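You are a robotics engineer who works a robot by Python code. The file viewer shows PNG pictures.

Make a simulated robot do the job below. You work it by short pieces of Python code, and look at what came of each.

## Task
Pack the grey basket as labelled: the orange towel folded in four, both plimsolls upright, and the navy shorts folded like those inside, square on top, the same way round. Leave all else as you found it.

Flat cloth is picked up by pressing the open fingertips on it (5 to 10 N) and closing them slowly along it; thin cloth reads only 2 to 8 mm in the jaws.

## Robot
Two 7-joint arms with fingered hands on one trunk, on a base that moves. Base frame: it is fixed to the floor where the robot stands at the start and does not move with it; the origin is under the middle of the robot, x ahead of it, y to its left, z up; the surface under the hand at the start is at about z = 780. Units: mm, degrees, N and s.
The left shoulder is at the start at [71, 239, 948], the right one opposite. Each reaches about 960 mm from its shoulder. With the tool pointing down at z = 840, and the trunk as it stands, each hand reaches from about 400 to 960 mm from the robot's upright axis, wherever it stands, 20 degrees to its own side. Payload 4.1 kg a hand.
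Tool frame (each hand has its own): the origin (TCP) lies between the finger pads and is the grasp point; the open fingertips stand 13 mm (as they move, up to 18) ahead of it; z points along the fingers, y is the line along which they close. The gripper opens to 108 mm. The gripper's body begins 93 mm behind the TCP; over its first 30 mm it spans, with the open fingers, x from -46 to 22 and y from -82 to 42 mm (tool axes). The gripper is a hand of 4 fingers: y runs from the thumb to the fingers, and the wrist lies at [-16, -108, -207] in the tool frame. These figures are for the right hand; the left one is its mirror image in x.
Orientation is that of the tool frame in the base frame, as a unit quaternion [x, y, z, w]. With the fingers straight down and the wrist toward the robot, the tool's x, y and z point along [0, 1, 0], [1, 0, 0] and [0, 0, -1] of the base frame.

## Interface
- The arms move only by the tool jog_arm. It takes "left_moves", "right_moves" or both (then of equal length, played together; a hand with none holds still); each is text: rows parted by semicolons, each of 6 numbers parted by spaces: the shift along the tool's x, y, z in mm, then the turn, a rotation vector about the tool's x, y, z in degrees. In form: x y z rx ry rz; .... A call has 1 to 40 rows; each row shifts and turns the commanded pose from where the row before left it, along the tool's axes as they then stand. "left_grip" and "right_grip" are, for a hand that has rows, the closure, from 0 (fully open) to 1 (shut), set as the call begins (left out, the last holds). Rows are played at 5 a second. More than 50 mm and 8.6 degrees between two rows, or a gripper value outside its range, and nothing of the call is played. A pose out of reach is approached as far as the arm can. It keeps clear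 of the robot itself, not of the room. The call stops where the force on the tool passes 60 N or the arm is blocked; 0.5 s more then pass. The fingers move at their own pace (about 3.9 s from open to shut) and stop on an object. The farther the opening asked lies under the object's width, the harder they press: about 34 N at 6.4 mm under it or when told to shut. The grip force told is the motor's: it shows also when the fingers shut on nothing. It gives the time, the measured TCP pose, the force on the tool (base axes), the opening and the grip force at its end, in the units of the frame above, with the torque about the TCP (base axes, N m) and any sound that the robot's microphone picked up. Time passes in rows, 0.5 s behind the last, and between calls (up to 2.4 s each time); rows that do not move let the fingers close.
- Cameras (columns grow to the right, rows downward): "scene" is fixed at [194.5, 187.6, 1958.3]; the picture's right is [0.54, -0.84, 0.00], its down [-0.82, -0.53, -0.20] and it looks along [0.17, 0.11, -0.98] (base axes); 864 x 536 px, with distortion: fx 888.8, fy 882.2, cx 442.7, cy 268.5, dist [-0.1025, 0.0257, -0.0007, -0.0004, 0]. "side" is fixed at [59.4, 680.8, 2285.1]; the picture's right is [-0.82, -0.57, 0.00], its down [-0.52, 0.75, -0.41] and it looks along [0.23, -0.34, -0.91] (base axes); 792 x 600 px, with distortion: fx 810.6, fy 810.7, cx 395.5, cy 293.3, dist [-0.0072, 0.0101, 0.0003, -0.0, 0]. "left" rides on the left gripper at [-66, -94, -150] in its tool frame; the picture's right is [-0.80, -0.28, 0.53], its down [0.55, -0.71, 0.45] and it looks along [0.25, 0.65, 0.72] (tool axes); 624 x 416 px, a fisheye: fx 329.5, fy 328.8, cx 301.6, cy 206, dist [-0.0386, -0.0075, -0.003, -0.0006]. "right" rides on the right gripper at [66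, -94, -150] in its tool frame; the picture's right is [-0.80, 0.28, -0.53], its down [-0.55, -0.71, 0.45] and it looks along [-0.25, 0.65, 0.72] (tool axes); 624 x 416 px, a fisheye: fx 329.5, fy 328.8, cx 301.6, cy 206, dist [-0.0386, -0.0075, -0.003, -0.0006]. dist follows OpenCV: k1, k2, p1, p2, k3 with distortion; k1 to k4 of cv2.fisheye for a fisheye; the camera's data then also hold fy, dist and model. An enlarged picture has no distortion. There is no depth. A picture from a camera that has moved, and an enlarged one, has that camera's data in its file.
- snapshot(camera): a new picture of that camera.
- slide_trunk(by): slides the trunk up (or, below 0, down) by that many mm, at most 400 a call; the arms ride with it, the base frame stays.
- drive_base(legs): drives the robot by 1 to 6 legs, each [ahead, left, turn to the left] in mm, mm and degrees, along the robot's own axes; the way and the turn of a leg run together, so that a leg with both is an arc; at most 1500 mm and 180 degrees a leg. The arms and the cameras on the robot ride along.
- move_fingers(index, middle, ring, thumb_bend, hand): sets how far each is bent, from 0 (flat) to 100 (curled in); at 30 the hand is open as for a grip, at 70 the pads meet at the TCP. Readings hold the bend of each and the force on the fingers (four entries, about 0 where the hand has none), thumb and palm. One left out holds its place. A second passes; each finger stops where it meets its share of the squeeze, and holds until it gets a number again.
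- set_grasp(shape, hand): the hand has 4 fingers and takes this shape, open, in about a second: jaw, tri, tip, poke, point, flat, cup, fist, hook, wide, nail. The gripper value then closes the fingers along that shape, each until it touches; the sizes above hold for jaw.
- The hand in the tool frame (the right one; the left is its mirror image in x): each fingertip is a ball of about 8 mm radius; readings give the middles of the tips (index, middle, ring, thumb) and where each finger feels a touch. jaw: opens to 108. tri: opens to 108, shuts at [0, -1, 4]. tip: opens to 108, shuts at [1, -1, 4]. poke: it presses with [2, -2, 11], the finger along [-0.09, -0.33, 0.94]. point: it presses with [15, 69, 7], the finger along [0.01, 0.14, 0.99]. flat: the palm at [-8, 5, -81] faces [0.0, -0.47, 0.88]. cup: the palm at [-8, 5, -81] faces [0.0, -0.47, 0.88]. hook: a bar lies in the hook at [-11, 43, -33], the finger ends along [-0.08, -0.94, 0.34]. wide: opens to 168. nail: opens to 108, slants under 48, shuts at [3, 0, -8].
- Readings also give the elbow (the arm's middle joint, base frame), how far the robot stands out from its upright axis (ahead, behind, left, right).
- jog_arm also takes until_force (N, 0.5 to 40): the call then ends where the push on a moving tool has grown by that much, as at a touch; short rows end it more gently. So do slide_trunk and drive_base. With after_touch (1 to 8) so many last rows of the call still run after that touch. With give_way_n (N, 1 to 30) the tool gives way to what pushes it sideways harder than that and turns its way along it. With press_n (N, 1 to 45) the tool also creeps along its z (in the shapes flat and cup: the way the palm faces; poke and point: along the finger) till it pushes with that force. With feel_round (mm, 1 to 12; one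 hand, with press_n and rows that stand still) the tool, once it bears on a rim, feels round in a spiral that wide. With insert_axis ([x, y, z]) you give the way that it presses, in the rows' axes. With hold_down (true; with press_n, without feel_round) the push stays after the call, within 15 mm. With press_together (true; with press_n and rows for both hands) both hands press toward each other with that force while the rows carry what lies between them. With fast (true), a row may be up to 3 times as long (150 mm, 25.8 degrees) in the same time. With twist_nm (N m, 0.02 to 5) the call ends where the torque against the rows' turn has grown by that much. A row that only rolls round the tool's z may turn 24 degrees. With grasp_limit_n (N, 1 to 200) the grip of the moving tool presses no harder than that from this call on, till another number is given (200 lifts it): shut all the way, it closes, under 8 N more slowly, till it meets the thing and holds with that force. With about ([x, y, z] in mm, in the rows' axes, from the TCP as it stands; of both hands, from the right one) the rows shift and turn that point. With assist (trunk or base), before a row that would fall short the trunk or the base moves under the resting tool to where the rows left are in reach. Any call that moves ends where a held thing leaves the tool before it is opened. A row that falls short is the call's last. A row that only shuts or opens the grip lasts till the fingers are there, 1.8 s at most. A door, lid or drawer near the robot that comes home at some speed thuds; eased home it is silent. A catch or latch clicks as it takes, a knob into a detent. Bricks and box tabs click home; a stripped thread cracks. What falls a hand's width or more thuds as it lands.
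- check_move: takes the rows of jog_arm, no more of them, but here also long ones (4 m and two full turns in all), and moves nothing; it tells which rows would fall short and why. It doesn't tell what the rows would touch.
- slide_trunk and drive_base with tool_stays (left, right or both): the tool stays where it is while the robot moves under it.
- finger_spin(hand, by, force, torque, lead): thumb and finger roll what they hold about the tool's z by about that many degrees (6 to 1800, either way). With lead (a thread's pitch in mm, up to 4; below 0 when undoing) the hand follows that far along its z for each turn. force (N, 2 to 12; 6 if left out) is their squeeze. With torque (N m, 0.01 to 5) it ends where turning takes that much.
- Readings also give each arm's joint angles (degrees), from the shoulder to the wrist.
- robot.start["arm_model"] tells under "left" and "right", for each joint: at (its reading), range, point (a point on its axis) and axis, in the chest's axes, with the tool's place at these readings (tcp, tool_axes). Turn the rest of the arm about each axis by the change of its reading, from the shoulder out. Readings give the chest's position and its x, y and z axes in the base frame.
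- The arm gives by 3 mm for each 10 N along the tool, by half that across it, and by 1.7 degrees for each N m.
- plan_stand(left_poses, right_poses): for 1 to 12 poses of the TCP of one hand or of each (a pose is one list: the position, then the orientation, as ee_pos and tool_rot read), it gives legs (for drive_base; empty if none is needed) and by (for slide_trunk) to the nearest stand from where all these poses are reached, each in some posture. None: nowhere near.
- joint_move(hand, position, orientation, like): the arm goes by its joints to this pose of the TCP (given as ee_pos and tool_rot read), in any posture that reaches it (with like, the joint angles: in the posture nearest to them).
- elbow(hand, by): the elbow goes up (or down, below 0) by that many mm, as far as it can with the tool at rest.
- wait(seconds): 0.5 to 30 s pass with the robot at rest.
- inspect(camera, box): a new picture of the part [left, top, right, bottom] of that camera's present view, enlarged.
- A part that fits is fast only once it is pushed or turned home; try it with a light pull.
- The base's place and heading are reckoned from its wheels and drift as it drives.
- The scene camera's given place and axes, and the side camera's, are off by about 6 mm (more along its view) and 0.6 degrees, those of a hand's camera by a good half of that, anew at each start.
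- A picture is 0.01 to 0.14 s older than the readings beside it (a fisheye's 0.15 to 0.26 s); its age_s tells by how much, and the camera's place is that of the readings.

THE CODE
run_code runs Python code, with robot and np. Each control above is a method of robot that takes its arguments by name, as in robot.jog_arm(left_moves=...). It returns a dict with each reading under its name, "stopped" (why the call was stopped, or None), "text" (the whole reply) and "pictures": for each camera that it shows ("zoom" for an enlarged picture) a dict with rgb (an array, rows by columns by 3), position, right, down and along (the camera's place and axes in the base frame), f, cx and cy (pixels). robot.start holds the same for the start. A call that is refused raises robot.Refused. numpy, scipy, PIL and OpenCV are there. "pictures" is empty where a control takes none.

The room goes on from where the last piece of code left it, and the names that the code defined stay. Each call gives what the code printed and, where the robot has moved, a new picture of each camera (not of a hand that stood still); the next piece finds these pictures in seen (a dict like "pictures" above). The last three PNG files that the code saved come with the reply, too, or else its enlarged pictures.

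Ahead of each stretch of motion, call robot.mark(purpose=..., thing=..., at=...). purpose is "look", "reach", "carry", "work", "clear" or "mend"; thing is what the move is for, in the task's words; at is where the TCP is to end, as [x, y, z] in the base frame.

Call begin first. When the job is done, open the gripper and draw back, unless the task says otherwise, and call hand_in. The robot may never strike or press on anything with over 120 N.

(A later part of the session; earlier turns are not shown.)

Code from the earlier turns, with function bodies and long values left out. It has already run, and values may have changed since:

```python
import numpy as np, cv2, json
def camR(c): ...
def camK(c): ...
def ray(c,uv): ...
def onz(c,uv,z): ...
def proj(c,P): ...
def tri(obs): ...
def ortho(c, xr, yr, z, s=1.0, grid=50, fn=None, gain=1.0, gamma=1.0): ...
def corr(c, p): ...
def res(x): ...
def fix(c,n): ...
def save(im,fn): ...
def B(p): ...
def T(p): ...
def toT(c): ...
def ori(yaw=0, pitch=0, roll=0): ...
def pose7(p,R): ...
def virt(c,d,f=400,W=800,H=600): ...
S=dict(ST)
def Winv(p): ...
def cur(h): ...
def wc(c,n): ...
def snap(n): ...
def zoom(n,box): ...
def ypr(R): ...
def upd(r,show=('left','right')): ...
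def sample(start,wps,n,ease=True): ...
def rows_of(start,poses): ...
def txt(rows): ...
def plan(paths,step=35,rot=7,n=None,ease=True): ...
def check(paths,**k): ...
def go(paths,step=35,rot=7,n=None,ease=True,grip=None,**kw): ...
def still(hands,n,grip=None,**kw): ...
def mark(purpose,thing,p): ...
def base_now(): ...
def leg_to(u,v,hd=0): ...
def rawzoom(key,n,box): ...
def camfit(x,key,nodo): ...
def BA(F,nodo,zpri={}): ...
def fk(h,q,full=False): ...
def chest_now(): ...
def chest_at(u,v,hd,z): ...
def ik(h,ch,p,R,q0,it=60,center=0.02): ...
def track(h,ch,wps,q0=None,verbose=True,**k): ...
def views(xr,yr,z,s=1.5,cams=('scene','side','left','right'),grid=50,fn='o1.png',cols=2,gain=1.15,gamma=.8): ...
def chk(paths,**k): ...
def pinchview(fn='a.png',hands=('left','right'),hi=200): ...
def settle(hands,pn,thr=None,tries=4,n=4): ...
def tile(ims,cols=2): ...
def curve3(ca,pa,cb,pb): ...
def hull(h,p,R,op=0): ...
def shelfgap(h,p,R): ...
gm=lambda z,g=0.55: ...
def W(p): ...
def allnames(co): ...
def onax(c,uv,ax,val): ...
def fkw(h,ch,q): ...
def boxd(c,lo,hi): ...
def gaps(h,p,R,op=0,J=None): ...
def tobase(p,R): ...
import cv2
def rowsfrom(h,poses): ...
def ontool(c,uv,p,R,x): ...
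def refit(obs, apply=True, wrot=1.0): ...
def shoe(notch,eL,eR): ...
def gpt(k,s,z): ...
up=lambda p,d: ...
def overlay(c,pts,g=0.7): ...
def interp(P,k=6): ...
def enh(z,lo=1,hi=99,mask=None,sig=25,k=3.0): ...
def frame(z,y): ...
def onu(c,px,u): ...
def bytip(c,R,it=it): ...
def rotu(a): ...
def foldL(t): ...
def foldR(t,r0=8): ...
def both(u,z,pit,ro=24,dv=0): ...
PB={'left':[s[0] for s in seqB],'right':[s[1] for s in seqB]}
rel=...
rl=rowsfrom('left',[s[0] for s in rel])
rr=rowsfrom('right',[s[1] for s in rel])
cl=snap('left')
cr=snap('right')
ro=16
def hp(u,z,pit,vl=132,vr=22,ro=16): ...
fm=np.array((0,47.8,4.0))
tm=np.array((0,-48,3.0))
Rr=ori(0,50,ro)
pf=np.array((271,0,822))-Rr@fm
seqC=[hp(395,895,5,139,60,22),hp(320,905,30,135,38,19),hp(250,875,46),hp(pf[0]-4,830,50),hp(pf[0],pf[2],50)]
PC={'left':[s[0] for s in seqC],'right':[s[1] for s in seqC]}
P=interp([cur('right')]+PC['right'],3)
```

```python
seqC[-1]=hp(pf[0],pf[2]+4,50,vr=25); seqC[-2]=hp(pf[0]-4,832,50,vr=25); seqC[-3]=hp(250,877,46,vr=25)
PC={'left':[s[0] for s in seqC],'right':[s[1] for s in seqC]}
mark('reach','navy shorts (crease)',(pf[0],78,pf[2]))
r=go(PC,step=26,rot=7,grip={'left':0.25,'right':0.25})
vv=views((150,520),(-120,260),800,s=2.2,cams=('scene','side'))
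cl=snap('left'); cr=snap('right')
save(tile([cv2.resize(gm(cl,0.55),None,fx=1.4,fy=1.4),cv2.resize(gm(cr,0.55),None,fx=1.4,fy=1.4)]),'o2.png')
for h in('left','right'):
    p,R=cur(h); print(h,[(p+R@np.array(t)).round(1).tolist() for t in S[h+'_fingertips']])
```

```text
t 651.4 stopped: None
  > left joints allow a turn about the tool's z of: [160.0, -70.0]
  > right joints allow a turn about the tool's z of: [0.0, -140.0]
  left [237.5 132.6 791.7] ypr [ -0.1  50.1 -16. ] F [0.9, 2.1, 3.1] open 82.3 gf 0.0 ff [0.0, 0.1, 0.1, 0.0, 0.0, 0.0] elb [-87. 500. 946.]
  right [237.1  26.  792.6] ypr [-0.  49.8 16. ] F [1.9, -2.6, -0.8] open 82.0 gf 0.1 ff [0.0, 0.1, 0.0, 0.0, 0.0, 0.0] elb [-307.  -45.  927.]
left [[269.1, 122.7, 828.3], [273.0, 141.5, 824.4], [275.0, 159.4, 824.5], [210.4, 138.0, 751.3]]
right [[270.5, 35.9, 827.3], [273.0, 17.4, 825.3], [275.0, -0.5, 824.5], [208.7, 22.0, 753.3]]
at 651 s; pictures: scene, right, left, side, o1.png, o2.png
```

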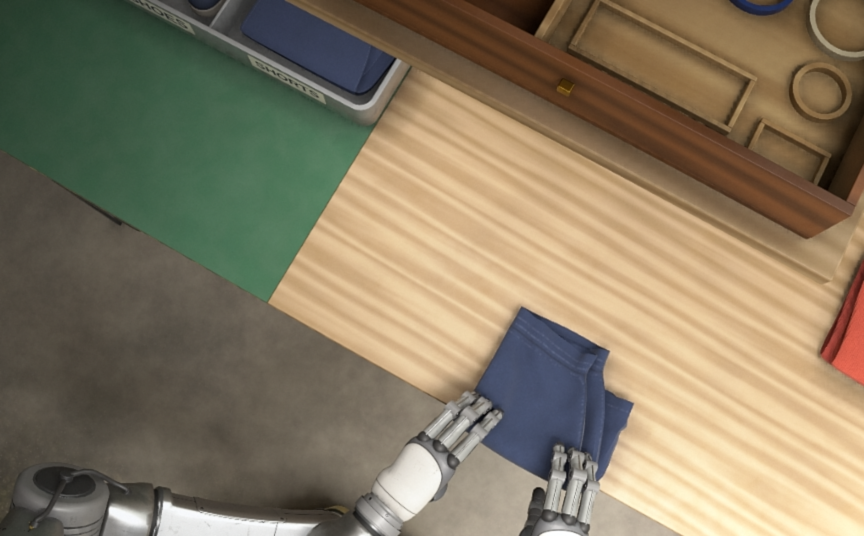

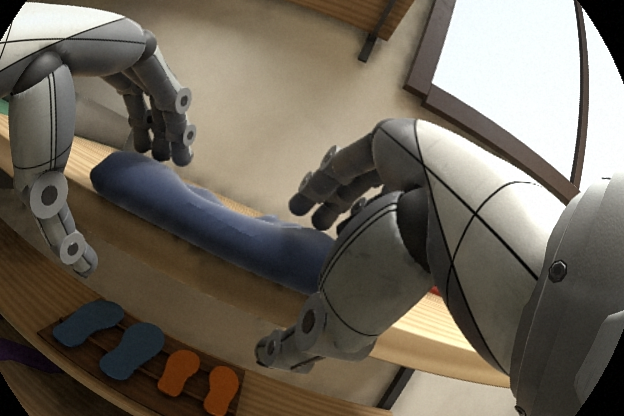

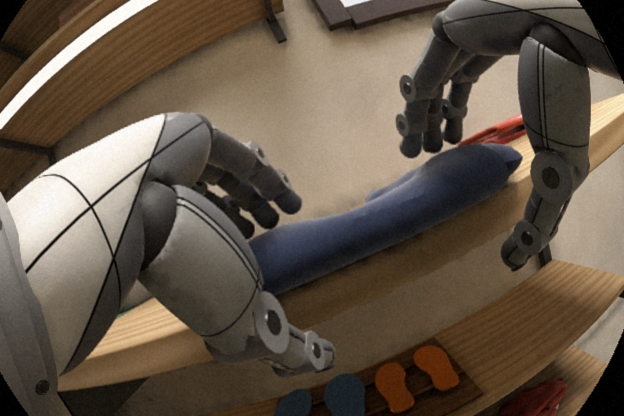

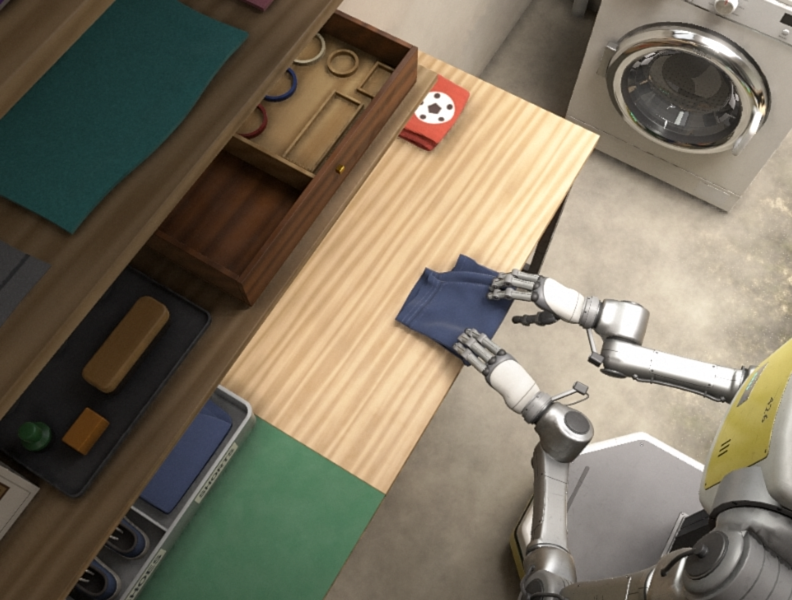

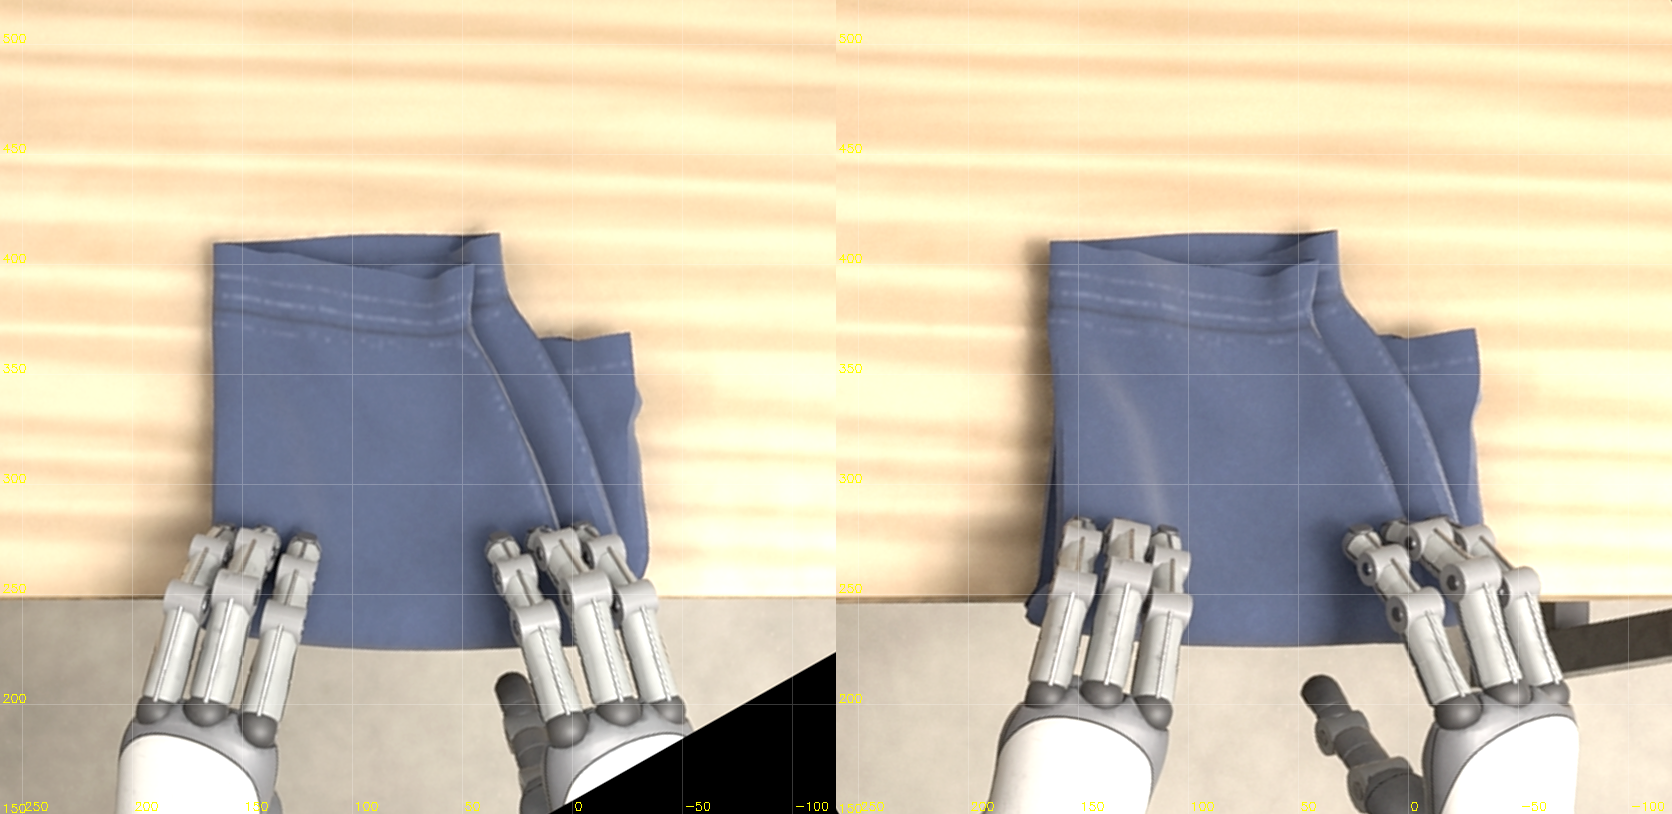

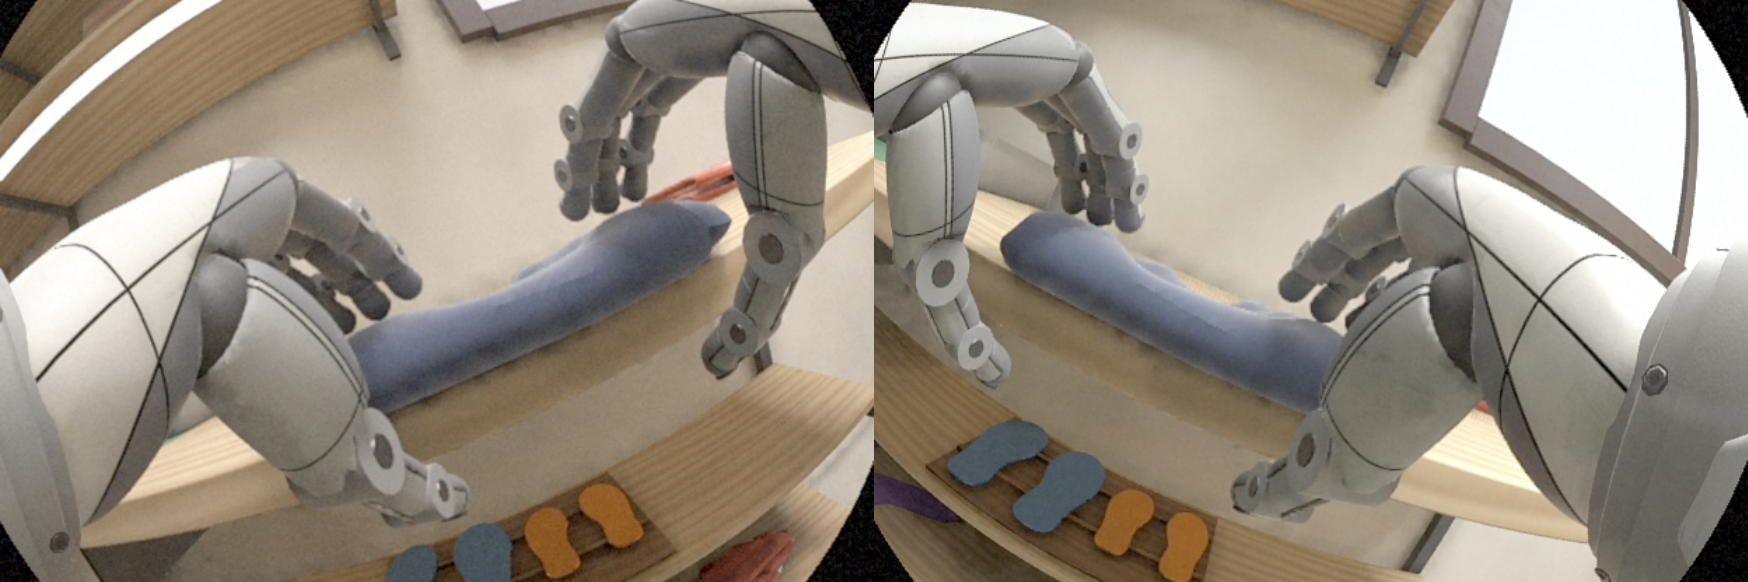

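```python
pL,RLc=cur('left'); pR,RRc=cur('right')
mark('reach','navy shorts (crease)',(pf[0],78,762))
r=go({'left':[(pL+np.array((0,-5,-15)),RLc),(pL+np.array((0,-5,-30)),RLc)],'right':[(pR+np.array((0,2,-15)),RRc),(pR+np.array((0,2,-30)),RRc)]},n=7)
for h in('left','right'):
    p,R=cur(h); print(h,[(p+R@np.array(t)).round(1).tolist() for t in S[h+'_fingertips']])
```

```text
t 653.3 stopped: None
  > left joints allow a turn about the tool's z of: [160.0, -60.0]
  > right joints allow a turn about the tool's z of: [10.0, -140.0]
  left [237.7 127.7 762.3] ypr [ -0.1  50.4 -15.9] F [0.2, 3.3, 5.8] open 83.2 gf 0.2 ff [0.0, 0.0, 0.0, 0.1, 0.0, 0.1] elb [-83. 484. 943.]
  right [236.5  28.1 763.2] ypr [ 0.1 49.9 15.9] F [-0.1, 0.0, 0.4] open 82.3 gf 0.0 ff [0.1, 0.0, 0.1, 0.0, 0.1, 0.0] elb [-299.  -44.  925.]
left [[269.2, 117.8, 799.1], [274.3, 135.7, 795.7], [276.2, 154.3, 795.8], [210.8, 133.1, 721.8]]
right [[269.8, 38.0, 797.9], [272.5, 19.7, 795.9], [275.1, 0.9, 796.4], [208.1, 23.9, 723.8]]
at 653 s; pictures: scene, right, left, side
```

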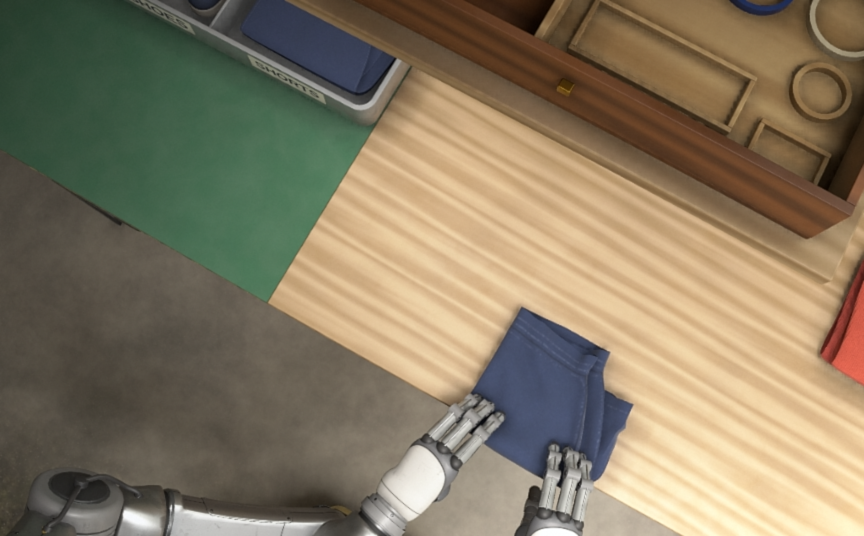

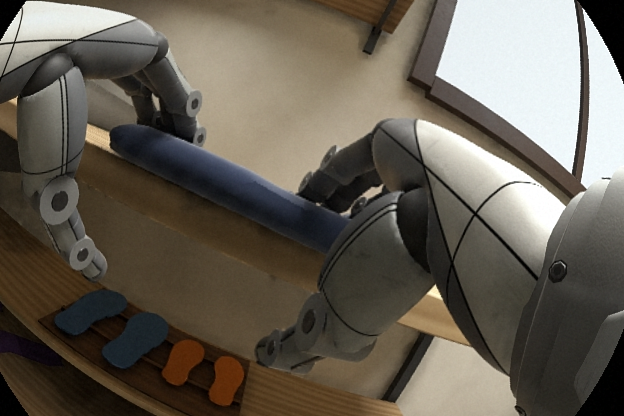

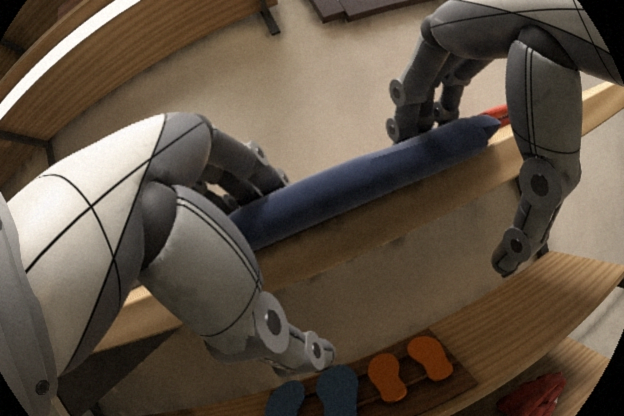

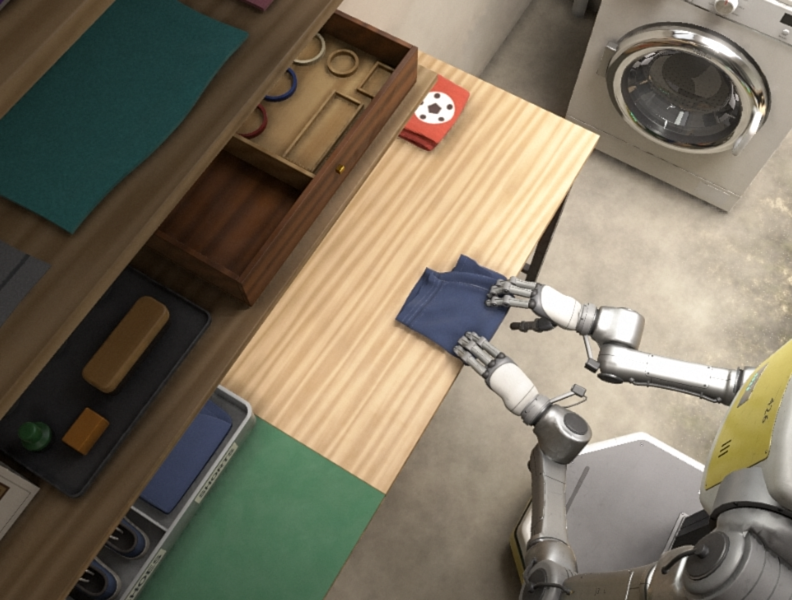

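```python
pL,RLc=cur('left'); pR,RRc=cur('right')
r=go({'left':[(pL+np.array((0,0,-8)),RLc)],'right':[(pR+np.array((0,0,-8.3)),RRc)]},n=3)
for h in('left','right'):
    p,R=cur(h); print(h,[(p+R@np.array(t)).round(1).tolist() for t in S[h+'_fingertips']])
```

```text
t 654.4 stopped: None
  > left joints allow a turn about the tool's z of: [160.0, -60.0]
  > right joints allow a turn about the tool's z of: [10.0, -160.0]
  left [237.  127.8 758.3] ypr [  0.1  51.1 -16.1] F [0.2, 3.6, 14.6] open 85.1 gf 0.0 ff [0.1, 0.0, 0.1, 0.0, 0.0, 0.0] elb [-82. 480. 943.]
  right [236.1  28.2 758.6] ypr [ 0.2 50.6 15.7] F [0.5, -2.3, 8.1] open 84.0 gf 0.1 ff [0.1, 0.0, 0.0, 0.1, 0.0, 0.1] elb [-296.  -48.  924.]
left [[268.4, 118.0, 796.2], [274.6, 136.4, 793.1], [275.3, 154.7, 793.8], [210.6, 133.2, 717.4]]
right [[268.1, 38.5, 795.3], [273.7, 19.6, 793.8], [273.7, 1.7, 792.5], [208.2, 24.0, 718.9]]
at 654 s; pictures: scene, right, left, side
```

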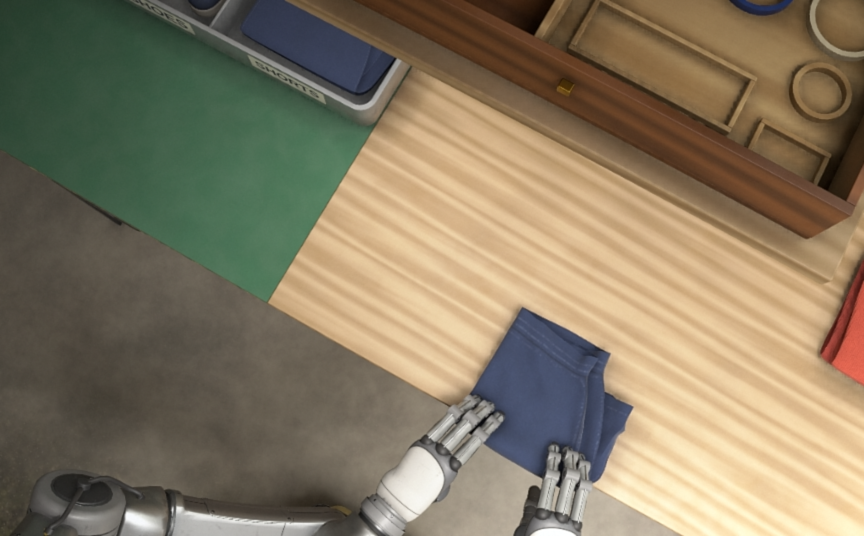

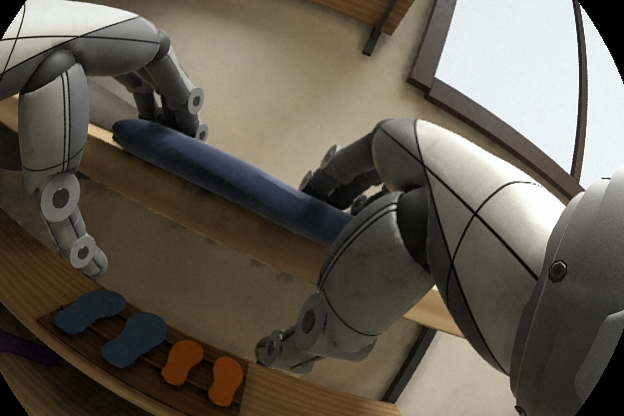

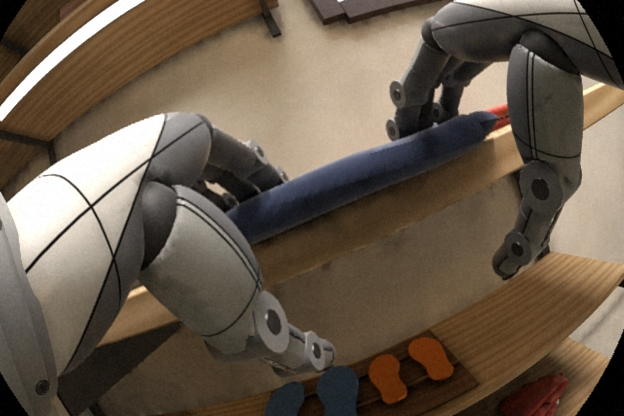

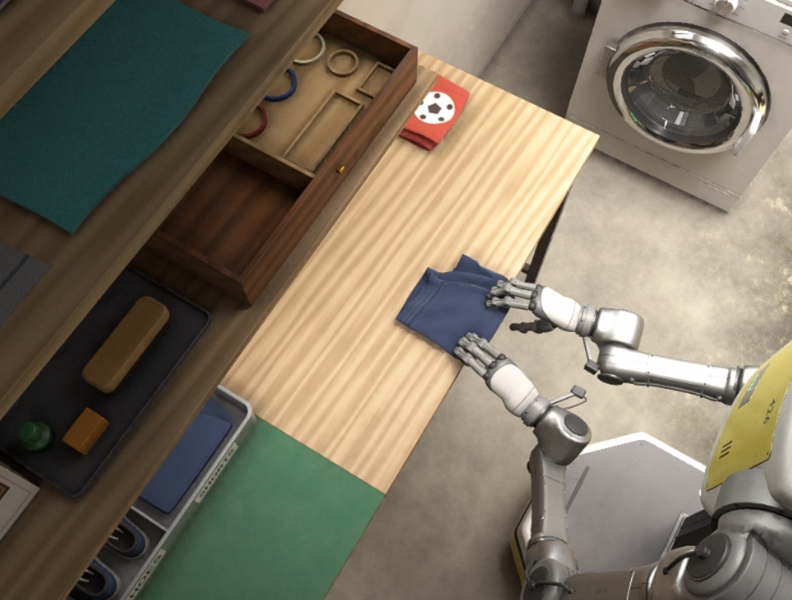

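```python
pL,RLc=cur('left'); pR,RRc=cur('right')
mark('work','navy shorts',(217,78,761))
dl=[(-1,0,5.5),(-4,0,5.8),(-8,0,5.8),(-12,0,5.8),(-16,0,5.8),(-19.5,0,5.8),(-21.5,0,5.8)]
dr=[(-1,0,4.2),(-3.5,0,4.5),(-7,0,4.5),(-11,0,4.5),(-15,0,4.5),(-18,0,4.5),(-19.5,0,4.5)]
r=upd(robot.jog_arm(left_moves=rowsfrom('left',[(pL+np.array(d),RLc) for d in dl]),right_moves=rowsfrom('right',[(pR+np.array(d),RRc) for d in dr])))
for h in('left','right'):
    p,R=cur(h); print(h,[(p+R@np.array(t)).round(1).tolist() for t in S[h+'_fingertips']])
vv=views((150,520),(-120,260),800,s=2.2,cams=('scene','side'))
cl=snap('left'); cr=snap('right')
save(tile([cv2.resize(gm(cl,0.55),None,fx=1.4,fy=1.4),cv2.resize(gm(cr,0.55),None,fx=1.4,fy=1.4)]),'o2.png')
```

```text
t 656.4 stopped: None
  > left joints allow a turn about the tool's z of: [210.0, -60.0]
  > right joints allow a turn about the tool's z of: [10.0, -160.0]
  left [216.9 127.4 761.9] ypr [ -0.1  50.5 -15.8] F [0.4, 2.3, 8.2] open 82.0 gf 0.0 ff [0.0, 0.1, 0.0, 0.0, 0.0, 0.0] elb [-96. 487. 940.]
  right [218.4  28.2 761.6] ypr [ 0.2 50.2 15.7] F [3.4, -0.8, 2.6] open 81.5 gf 0.1 ff [0.1, 0.0, 0.0, 0.1, 0.1, 0.0] elb [-314.  -48.  928.]
left [[248.5, 117.9, 797.9], [252.1, 136.2, 793.9], [253.2, 153.7, 793.8], [190.1, 132.9, 721.3]]
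right [[250.1, 38.2, 798.2], [254.5, 20.1, 794.2], [255.2, 1.9, 794.0], [190.2, 24.0, 722.1]]
at 656 s; pictures: scene, right, left, side, o1.png, o2.png
```

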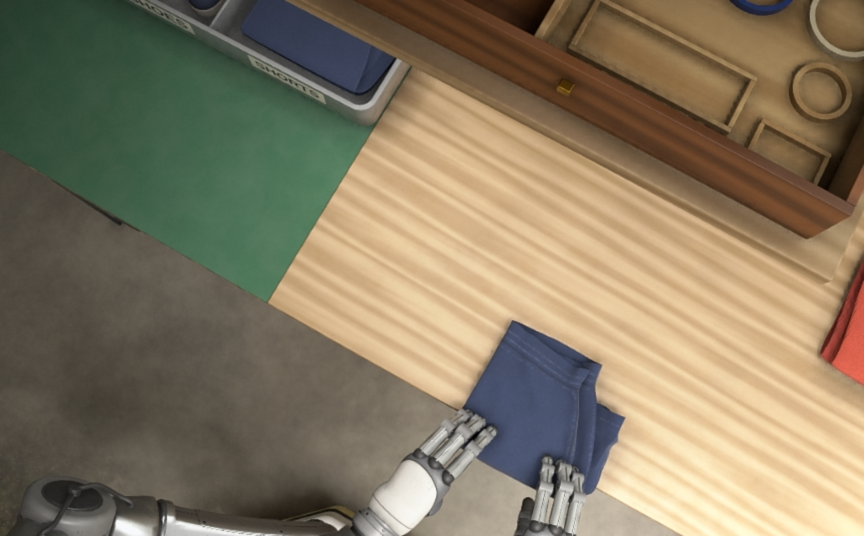

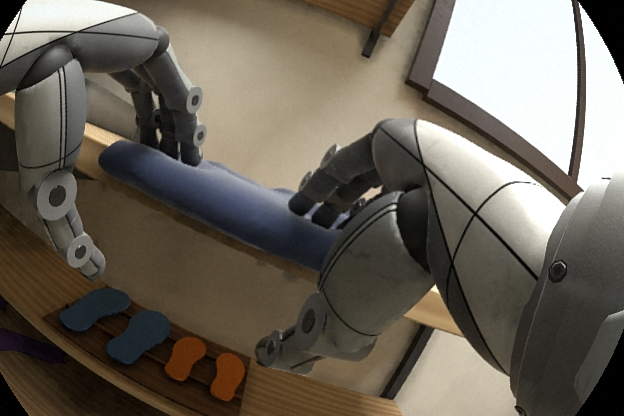

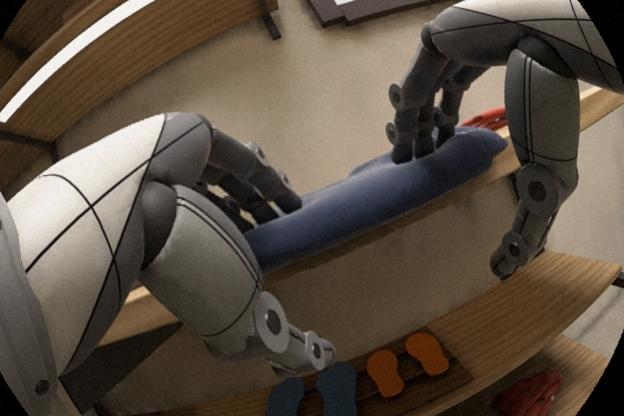

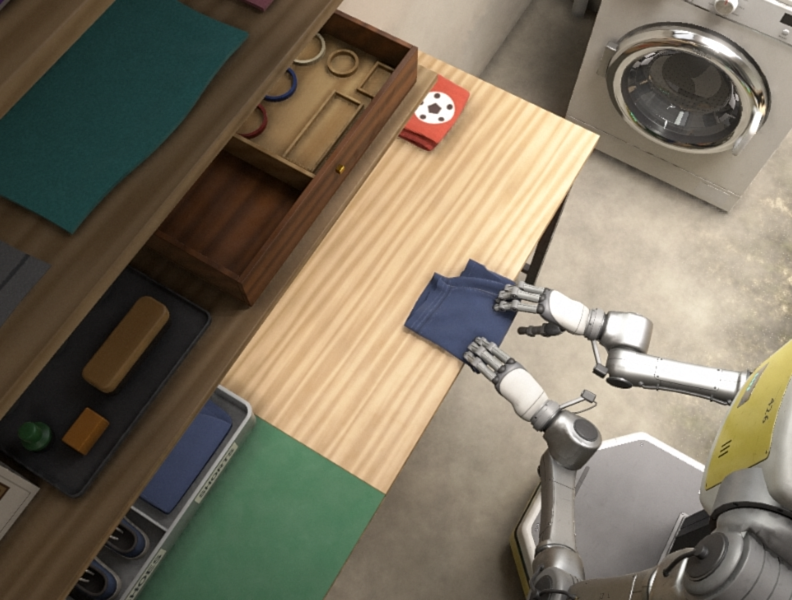

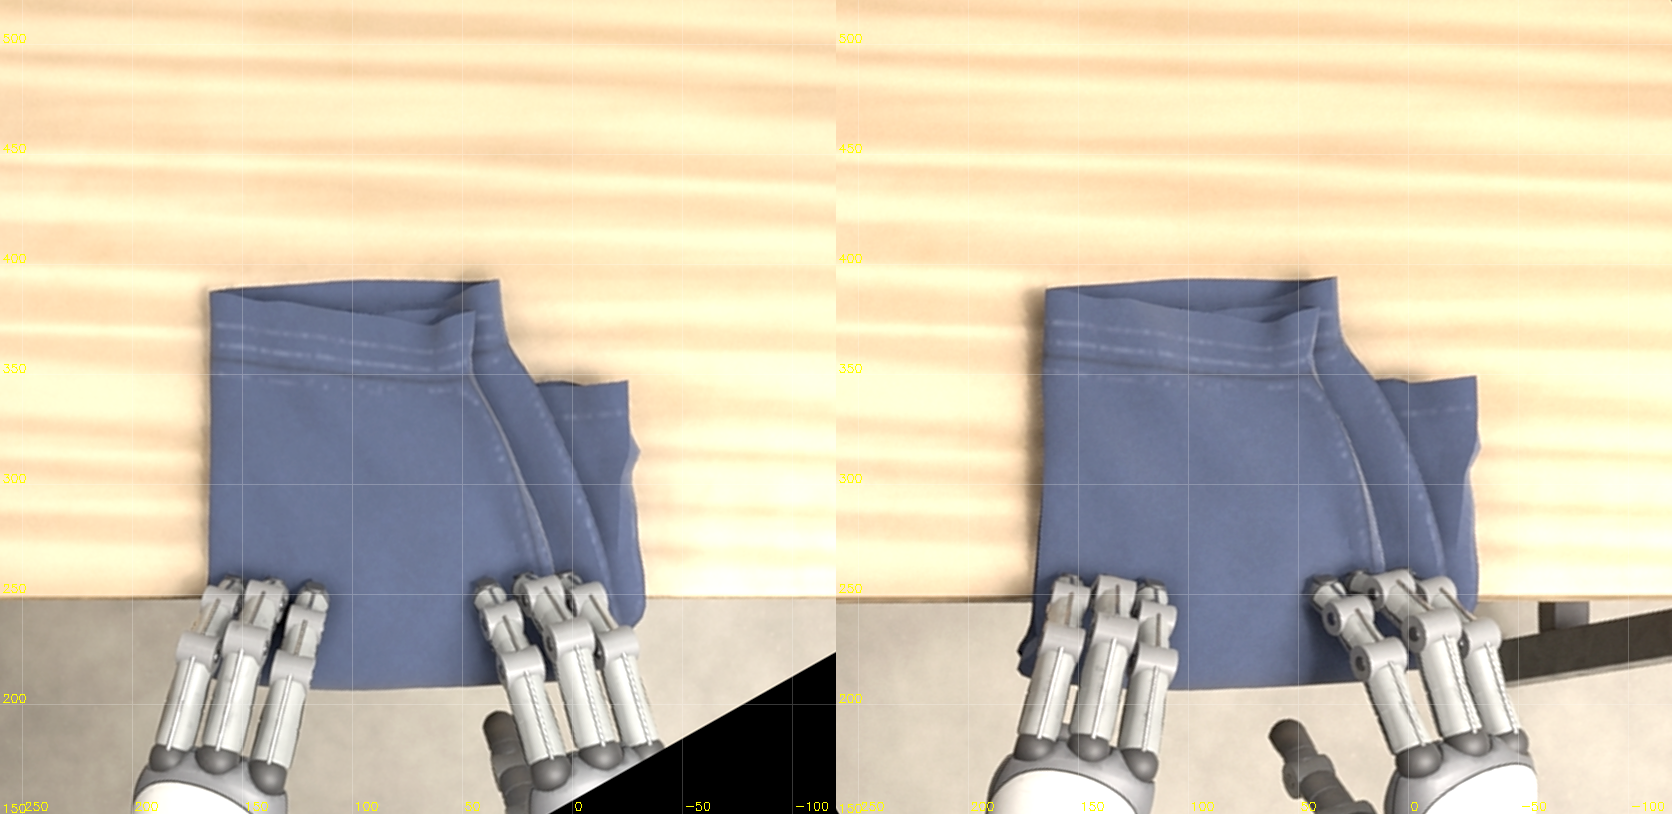

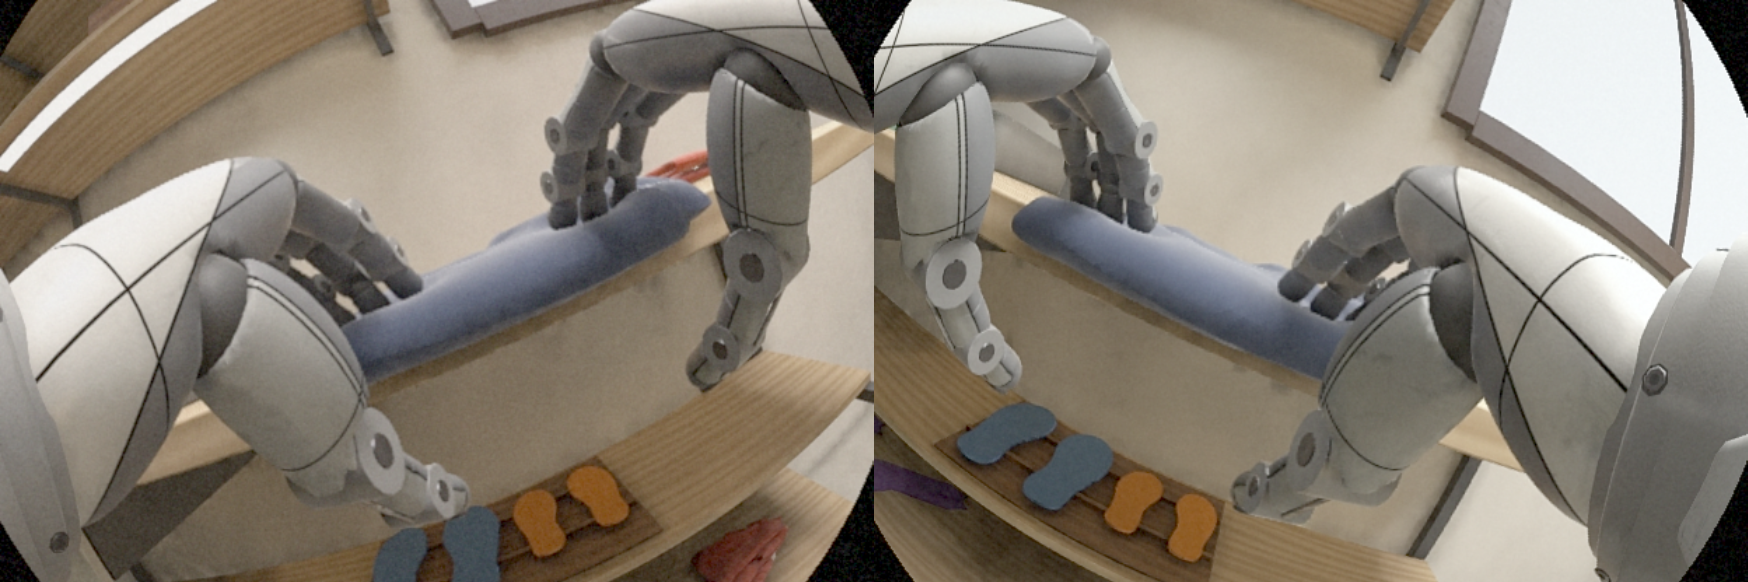

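```python
pL,RLc=cur('left'); pR,RRc=cur('right')
us=[217,219,222,226,230,233,235,235,234,233,232.5,232,231.5,231,231,231,231,231]
zs=[768,773,777,780,782,784,786,788,790,792,793.5,795,795,795,795,795,795,795]
ps=[52,56,61,66,71,75,77,78,78,78,78,78,78,78,78,78,78,78]
PL=[(np.array((u,127.5,z)),ori(0,p,-16)) for u,z,p in zip(us,zs,ps)]
PR=[(np.array((u+1,28.0,z)),ori(0,p,16)) for u,z,p in zip(us,zs,ps)]
for k,(p,R) in enumerate(PR):
    op=max(82-5.5*(k+1),0); print(k,round(op),(p+R@np.array((0,op/2+7,4)))[[0,2]].round(),(p+R@np.array((0,-op/2-8,3.5)))[[0,2]].round(),end=' | ')
rl=rowsfrom('left',PL); rr=rowsfrom('right',PR)
t=[l for l in robot.check_move(left_moves=rl,right_moves=rr)['text'].split('\n') if 'fingertips' not in l]; print(t)
if t==['every row is in reach']:
    mark('reach','navy shorts (crease)',(231,78,795))
    r=upd(robot.jog_arm(left_moves=rl,right_moves=rr,left_grip=1,right_grip=1,grasp_limit_n=15))
    for h in('left','right'):
        p,R=cur(h); print(h,[(p+R@np.array(t)).round(1).tolist() for t in S[h+'_fingertips']])
    vv=views((150,520),(-120,260),800,s=2.2,cams=('scene','side'))
    cl=snap('left'); cr=snap('right')
    save(tile([cv2.resize(gm(cl,0.55),None,fx=1.4,fy=1.4),cv2.resize(gm(cr,0.55),None,fx=1.4,fy=1.4)]),'o2.png')
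```

```text
0 76 [249. 801.] [192. 729.] | 1 71 [247. 806.] [198. 735.] | 2 66 [246. 810.] [206. 740.] | 3 60 [246. 812.] [215. 744.] | 4 54 [246. 813.] [223. 748.] | 5 49 [246. 813.] [229. 752.] | 6 44 [246. 813.] [233. 756.] | 7 38 [245. 813.] [234. 761.] | 8 32 [244. 812.] [233. 766.] | 9 27 [242. 811.] [233. 770.] | 10 22 [241. 810.] [233. 774.] | 11 16 [240. 809.] [233. 779.] | 12 10 [239. 806.] [233. 781.] | 13 5 [238. 803.] [233. 784.] | 14 0 [237. 801.] [234. 786.] | 15 0 [237. 801.] [234. 786.] | 16 0 [237. 801.] [234. 786.] | 17 0 [237. 801.] [234. 786.] | ['every row is in reach']
t 660.5 stopped: None
  > left joints allow a turn about the tool's z of: [100.0, -30.0]
  > right joints allow a turn about the tool's z of: [20.0, -120.0]
  left [231.  127.8 792.9] ypr [  0.7  77.8 -17.1] F [2.5, 2.4, 5.0] open 20.2 gf 14.8 ff [0.1, 0.0, 0.1, 0.1, 0.0, 0.0] elb [-64. 440. 944.]
  right [232.3  27.5 793. ] ypr [-2.1 77.7 17.8] F [2.7, -1.1, -0.1] open 20.2 gf 14.9 ff [0.0, 0.1, 0.1, 0.1, 0.1, 0.0] elb [-262.  -52.  918.]
left [[235.2, 121.0, 796.8], [246.2, 135.9, 829.1], [242.4, 153.2, 807.7], [231.0, 127.1, 777.3]]
right [[234.6, 38.1, 795.9], [248.0, 18.5, 831.1], [242.6, 1.8, 806.9], [231.4, 27.9, 779.8]]
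at 661 s; pictures: scene, right, left, side, o1.png, o2.png
```

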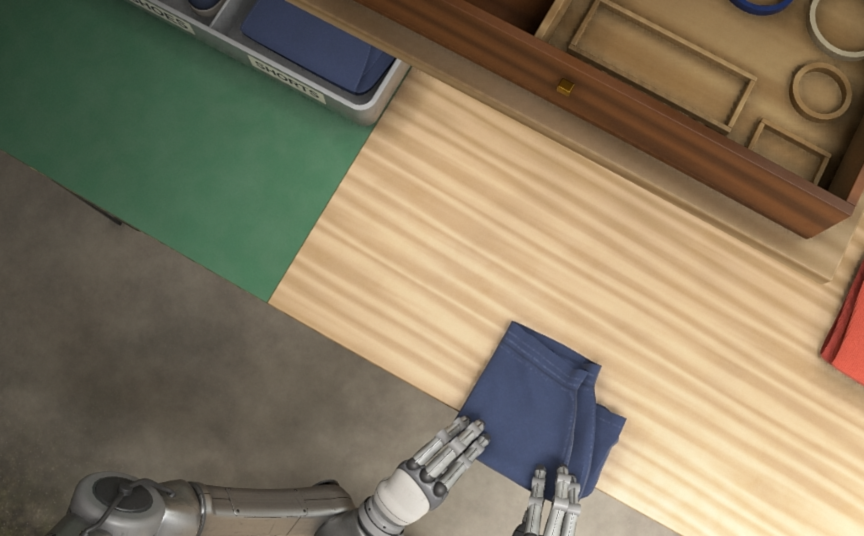

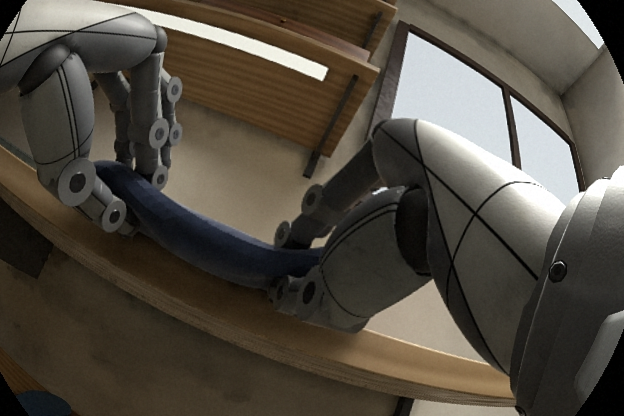

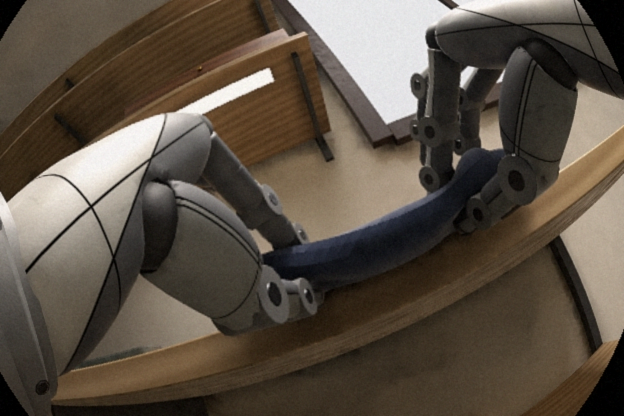

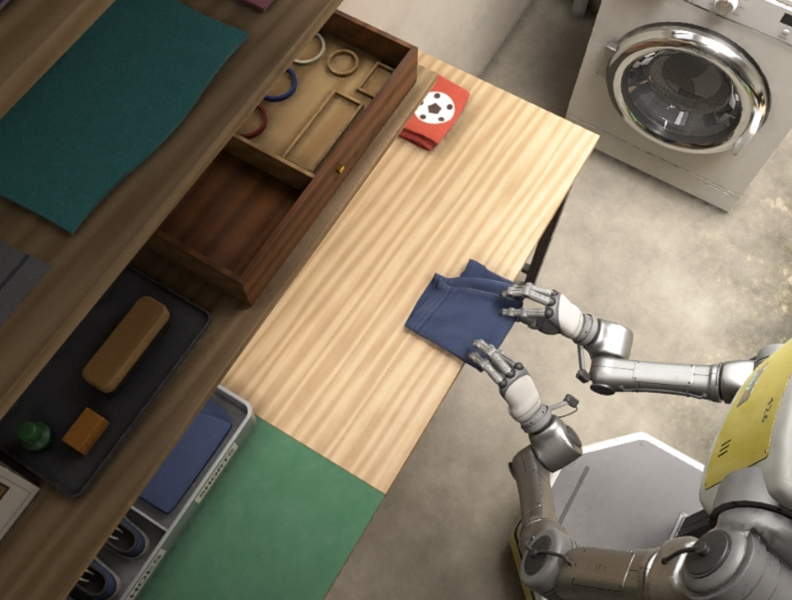

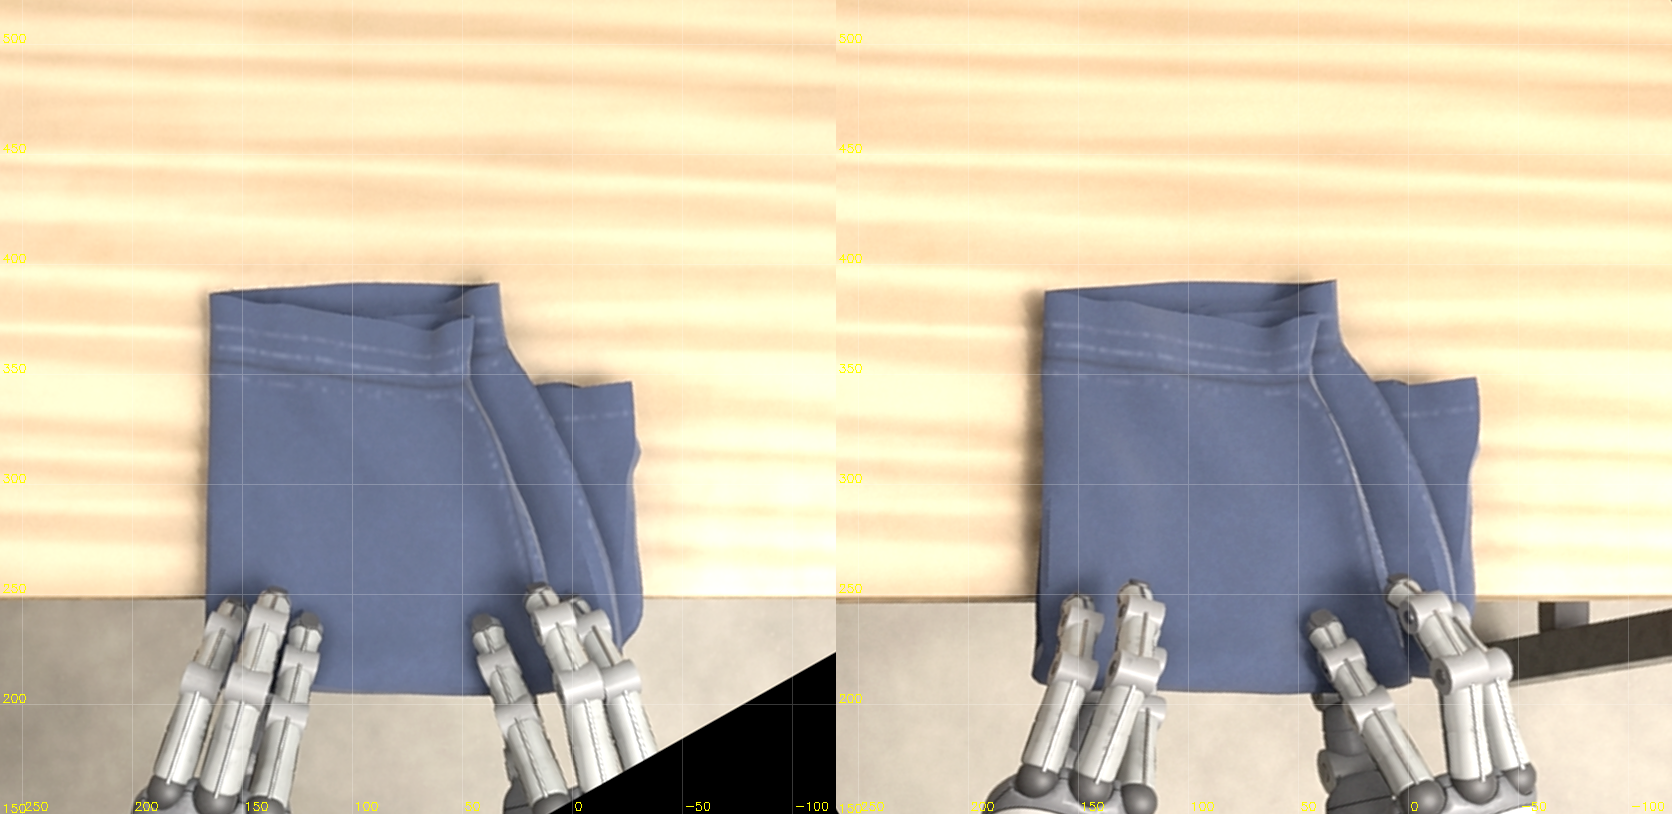

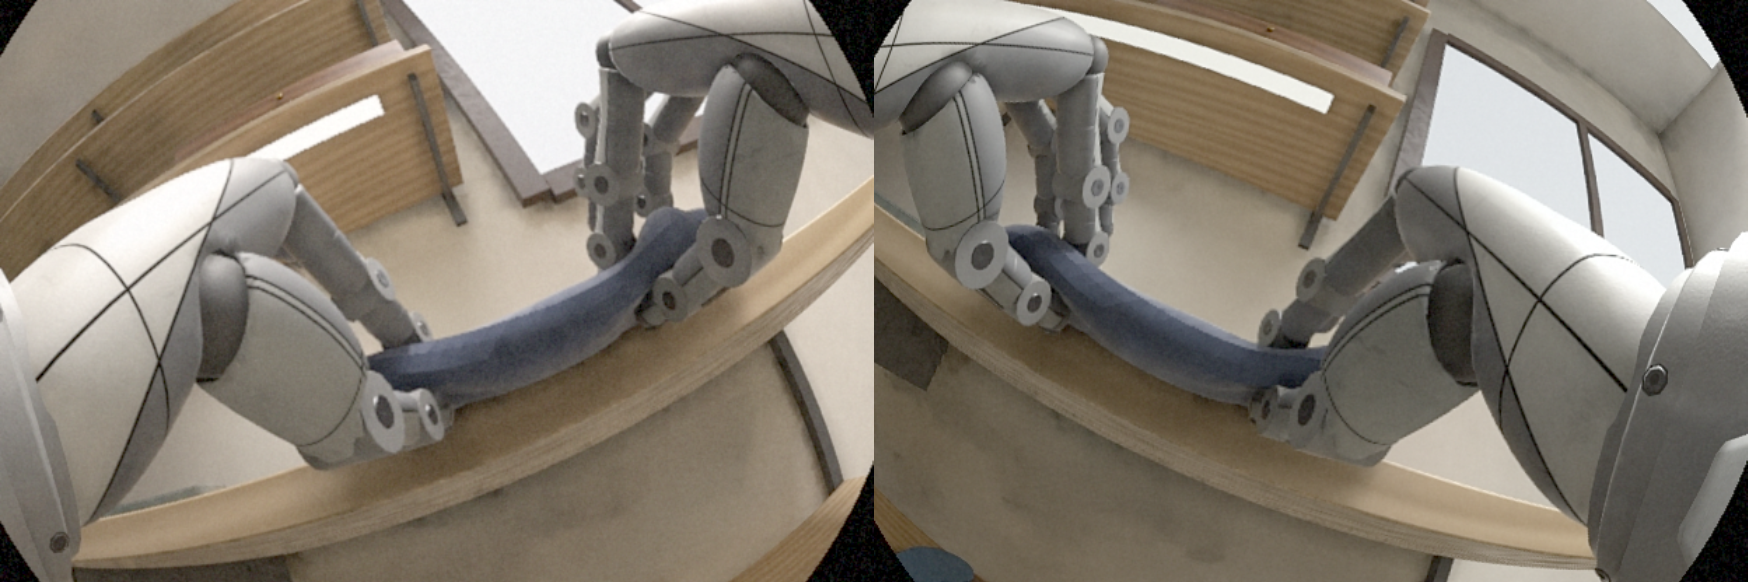

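```python
def hq(u,z,pit,vl=127.7,ro=16.5): return ((np.array((u,vl,z),float),ori(0,pit,-ro)),(np.array((u+1.2,vl-100.3,z),float),ori(0,pit,ro)))
seqD=[hq(238,822,74),hq(258,870,68),hq(285,935,63),hq(305,1000,60)]
PD={'left':[s[0] for s in seqD],'right':[s[1] for s in seqD]}
rs=plan(PD,15,5); t=[l for l in robot.check_move(**{h+'_moves':txt(r) for h,r in rs.items()})['text'].split('\n') if 'fingertips' not in l]; print(t)
if t==['every row is in reach']:
    mark('carry','navy shorts',(305,78,1000))
    r=go(PD,step=15,rot=5)
    cl=snap('left'); cr=snap('right')
    save(tile([cv2.resize(gm(cl,0.55),None,fx=1.4,fy=1.4),cv2.resize(gm(cr,0.55),None,fx=1.4,fy=1.4)]),'o2.png')
    zs_=zoom('side',(370,220,570,400)); zc_=zoom('scene',(420,300,680,520))
    save(tile([gm(zs_,0.8),gm(zc_,0.8)]),'o1.png')
```

```text
['every row is in reach']
t 665.6 stopped: None
  > left joints allow a turn about the tool's z of: [170.0, -50.0]
  > right joints allow a turn about the tool's z of: [10.0, -160.0]
  left [305.2 128.1 999.9] ypr [  0.6  59.9 -17.1] F [1.0, 1.8, 2.7] open 17.9 gf 14.6 ff [0.1, 0.0, 0.0, 0.1, 0.1, 0.1] elb [-24. 516. 978.]
  right [305.3  28.5 999.4] ypr [ 0.2 60.2 16.2] F [2.4, -1.9, -2.5] open 17.4 gf 14.9 ff [0.0, 0.1, 0.1, 0.0, 0.0, 0.0] elb [-244.  -67.  917.]
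at 666 s; pictures: scene, right, left, side, o2.png, o1.png
```

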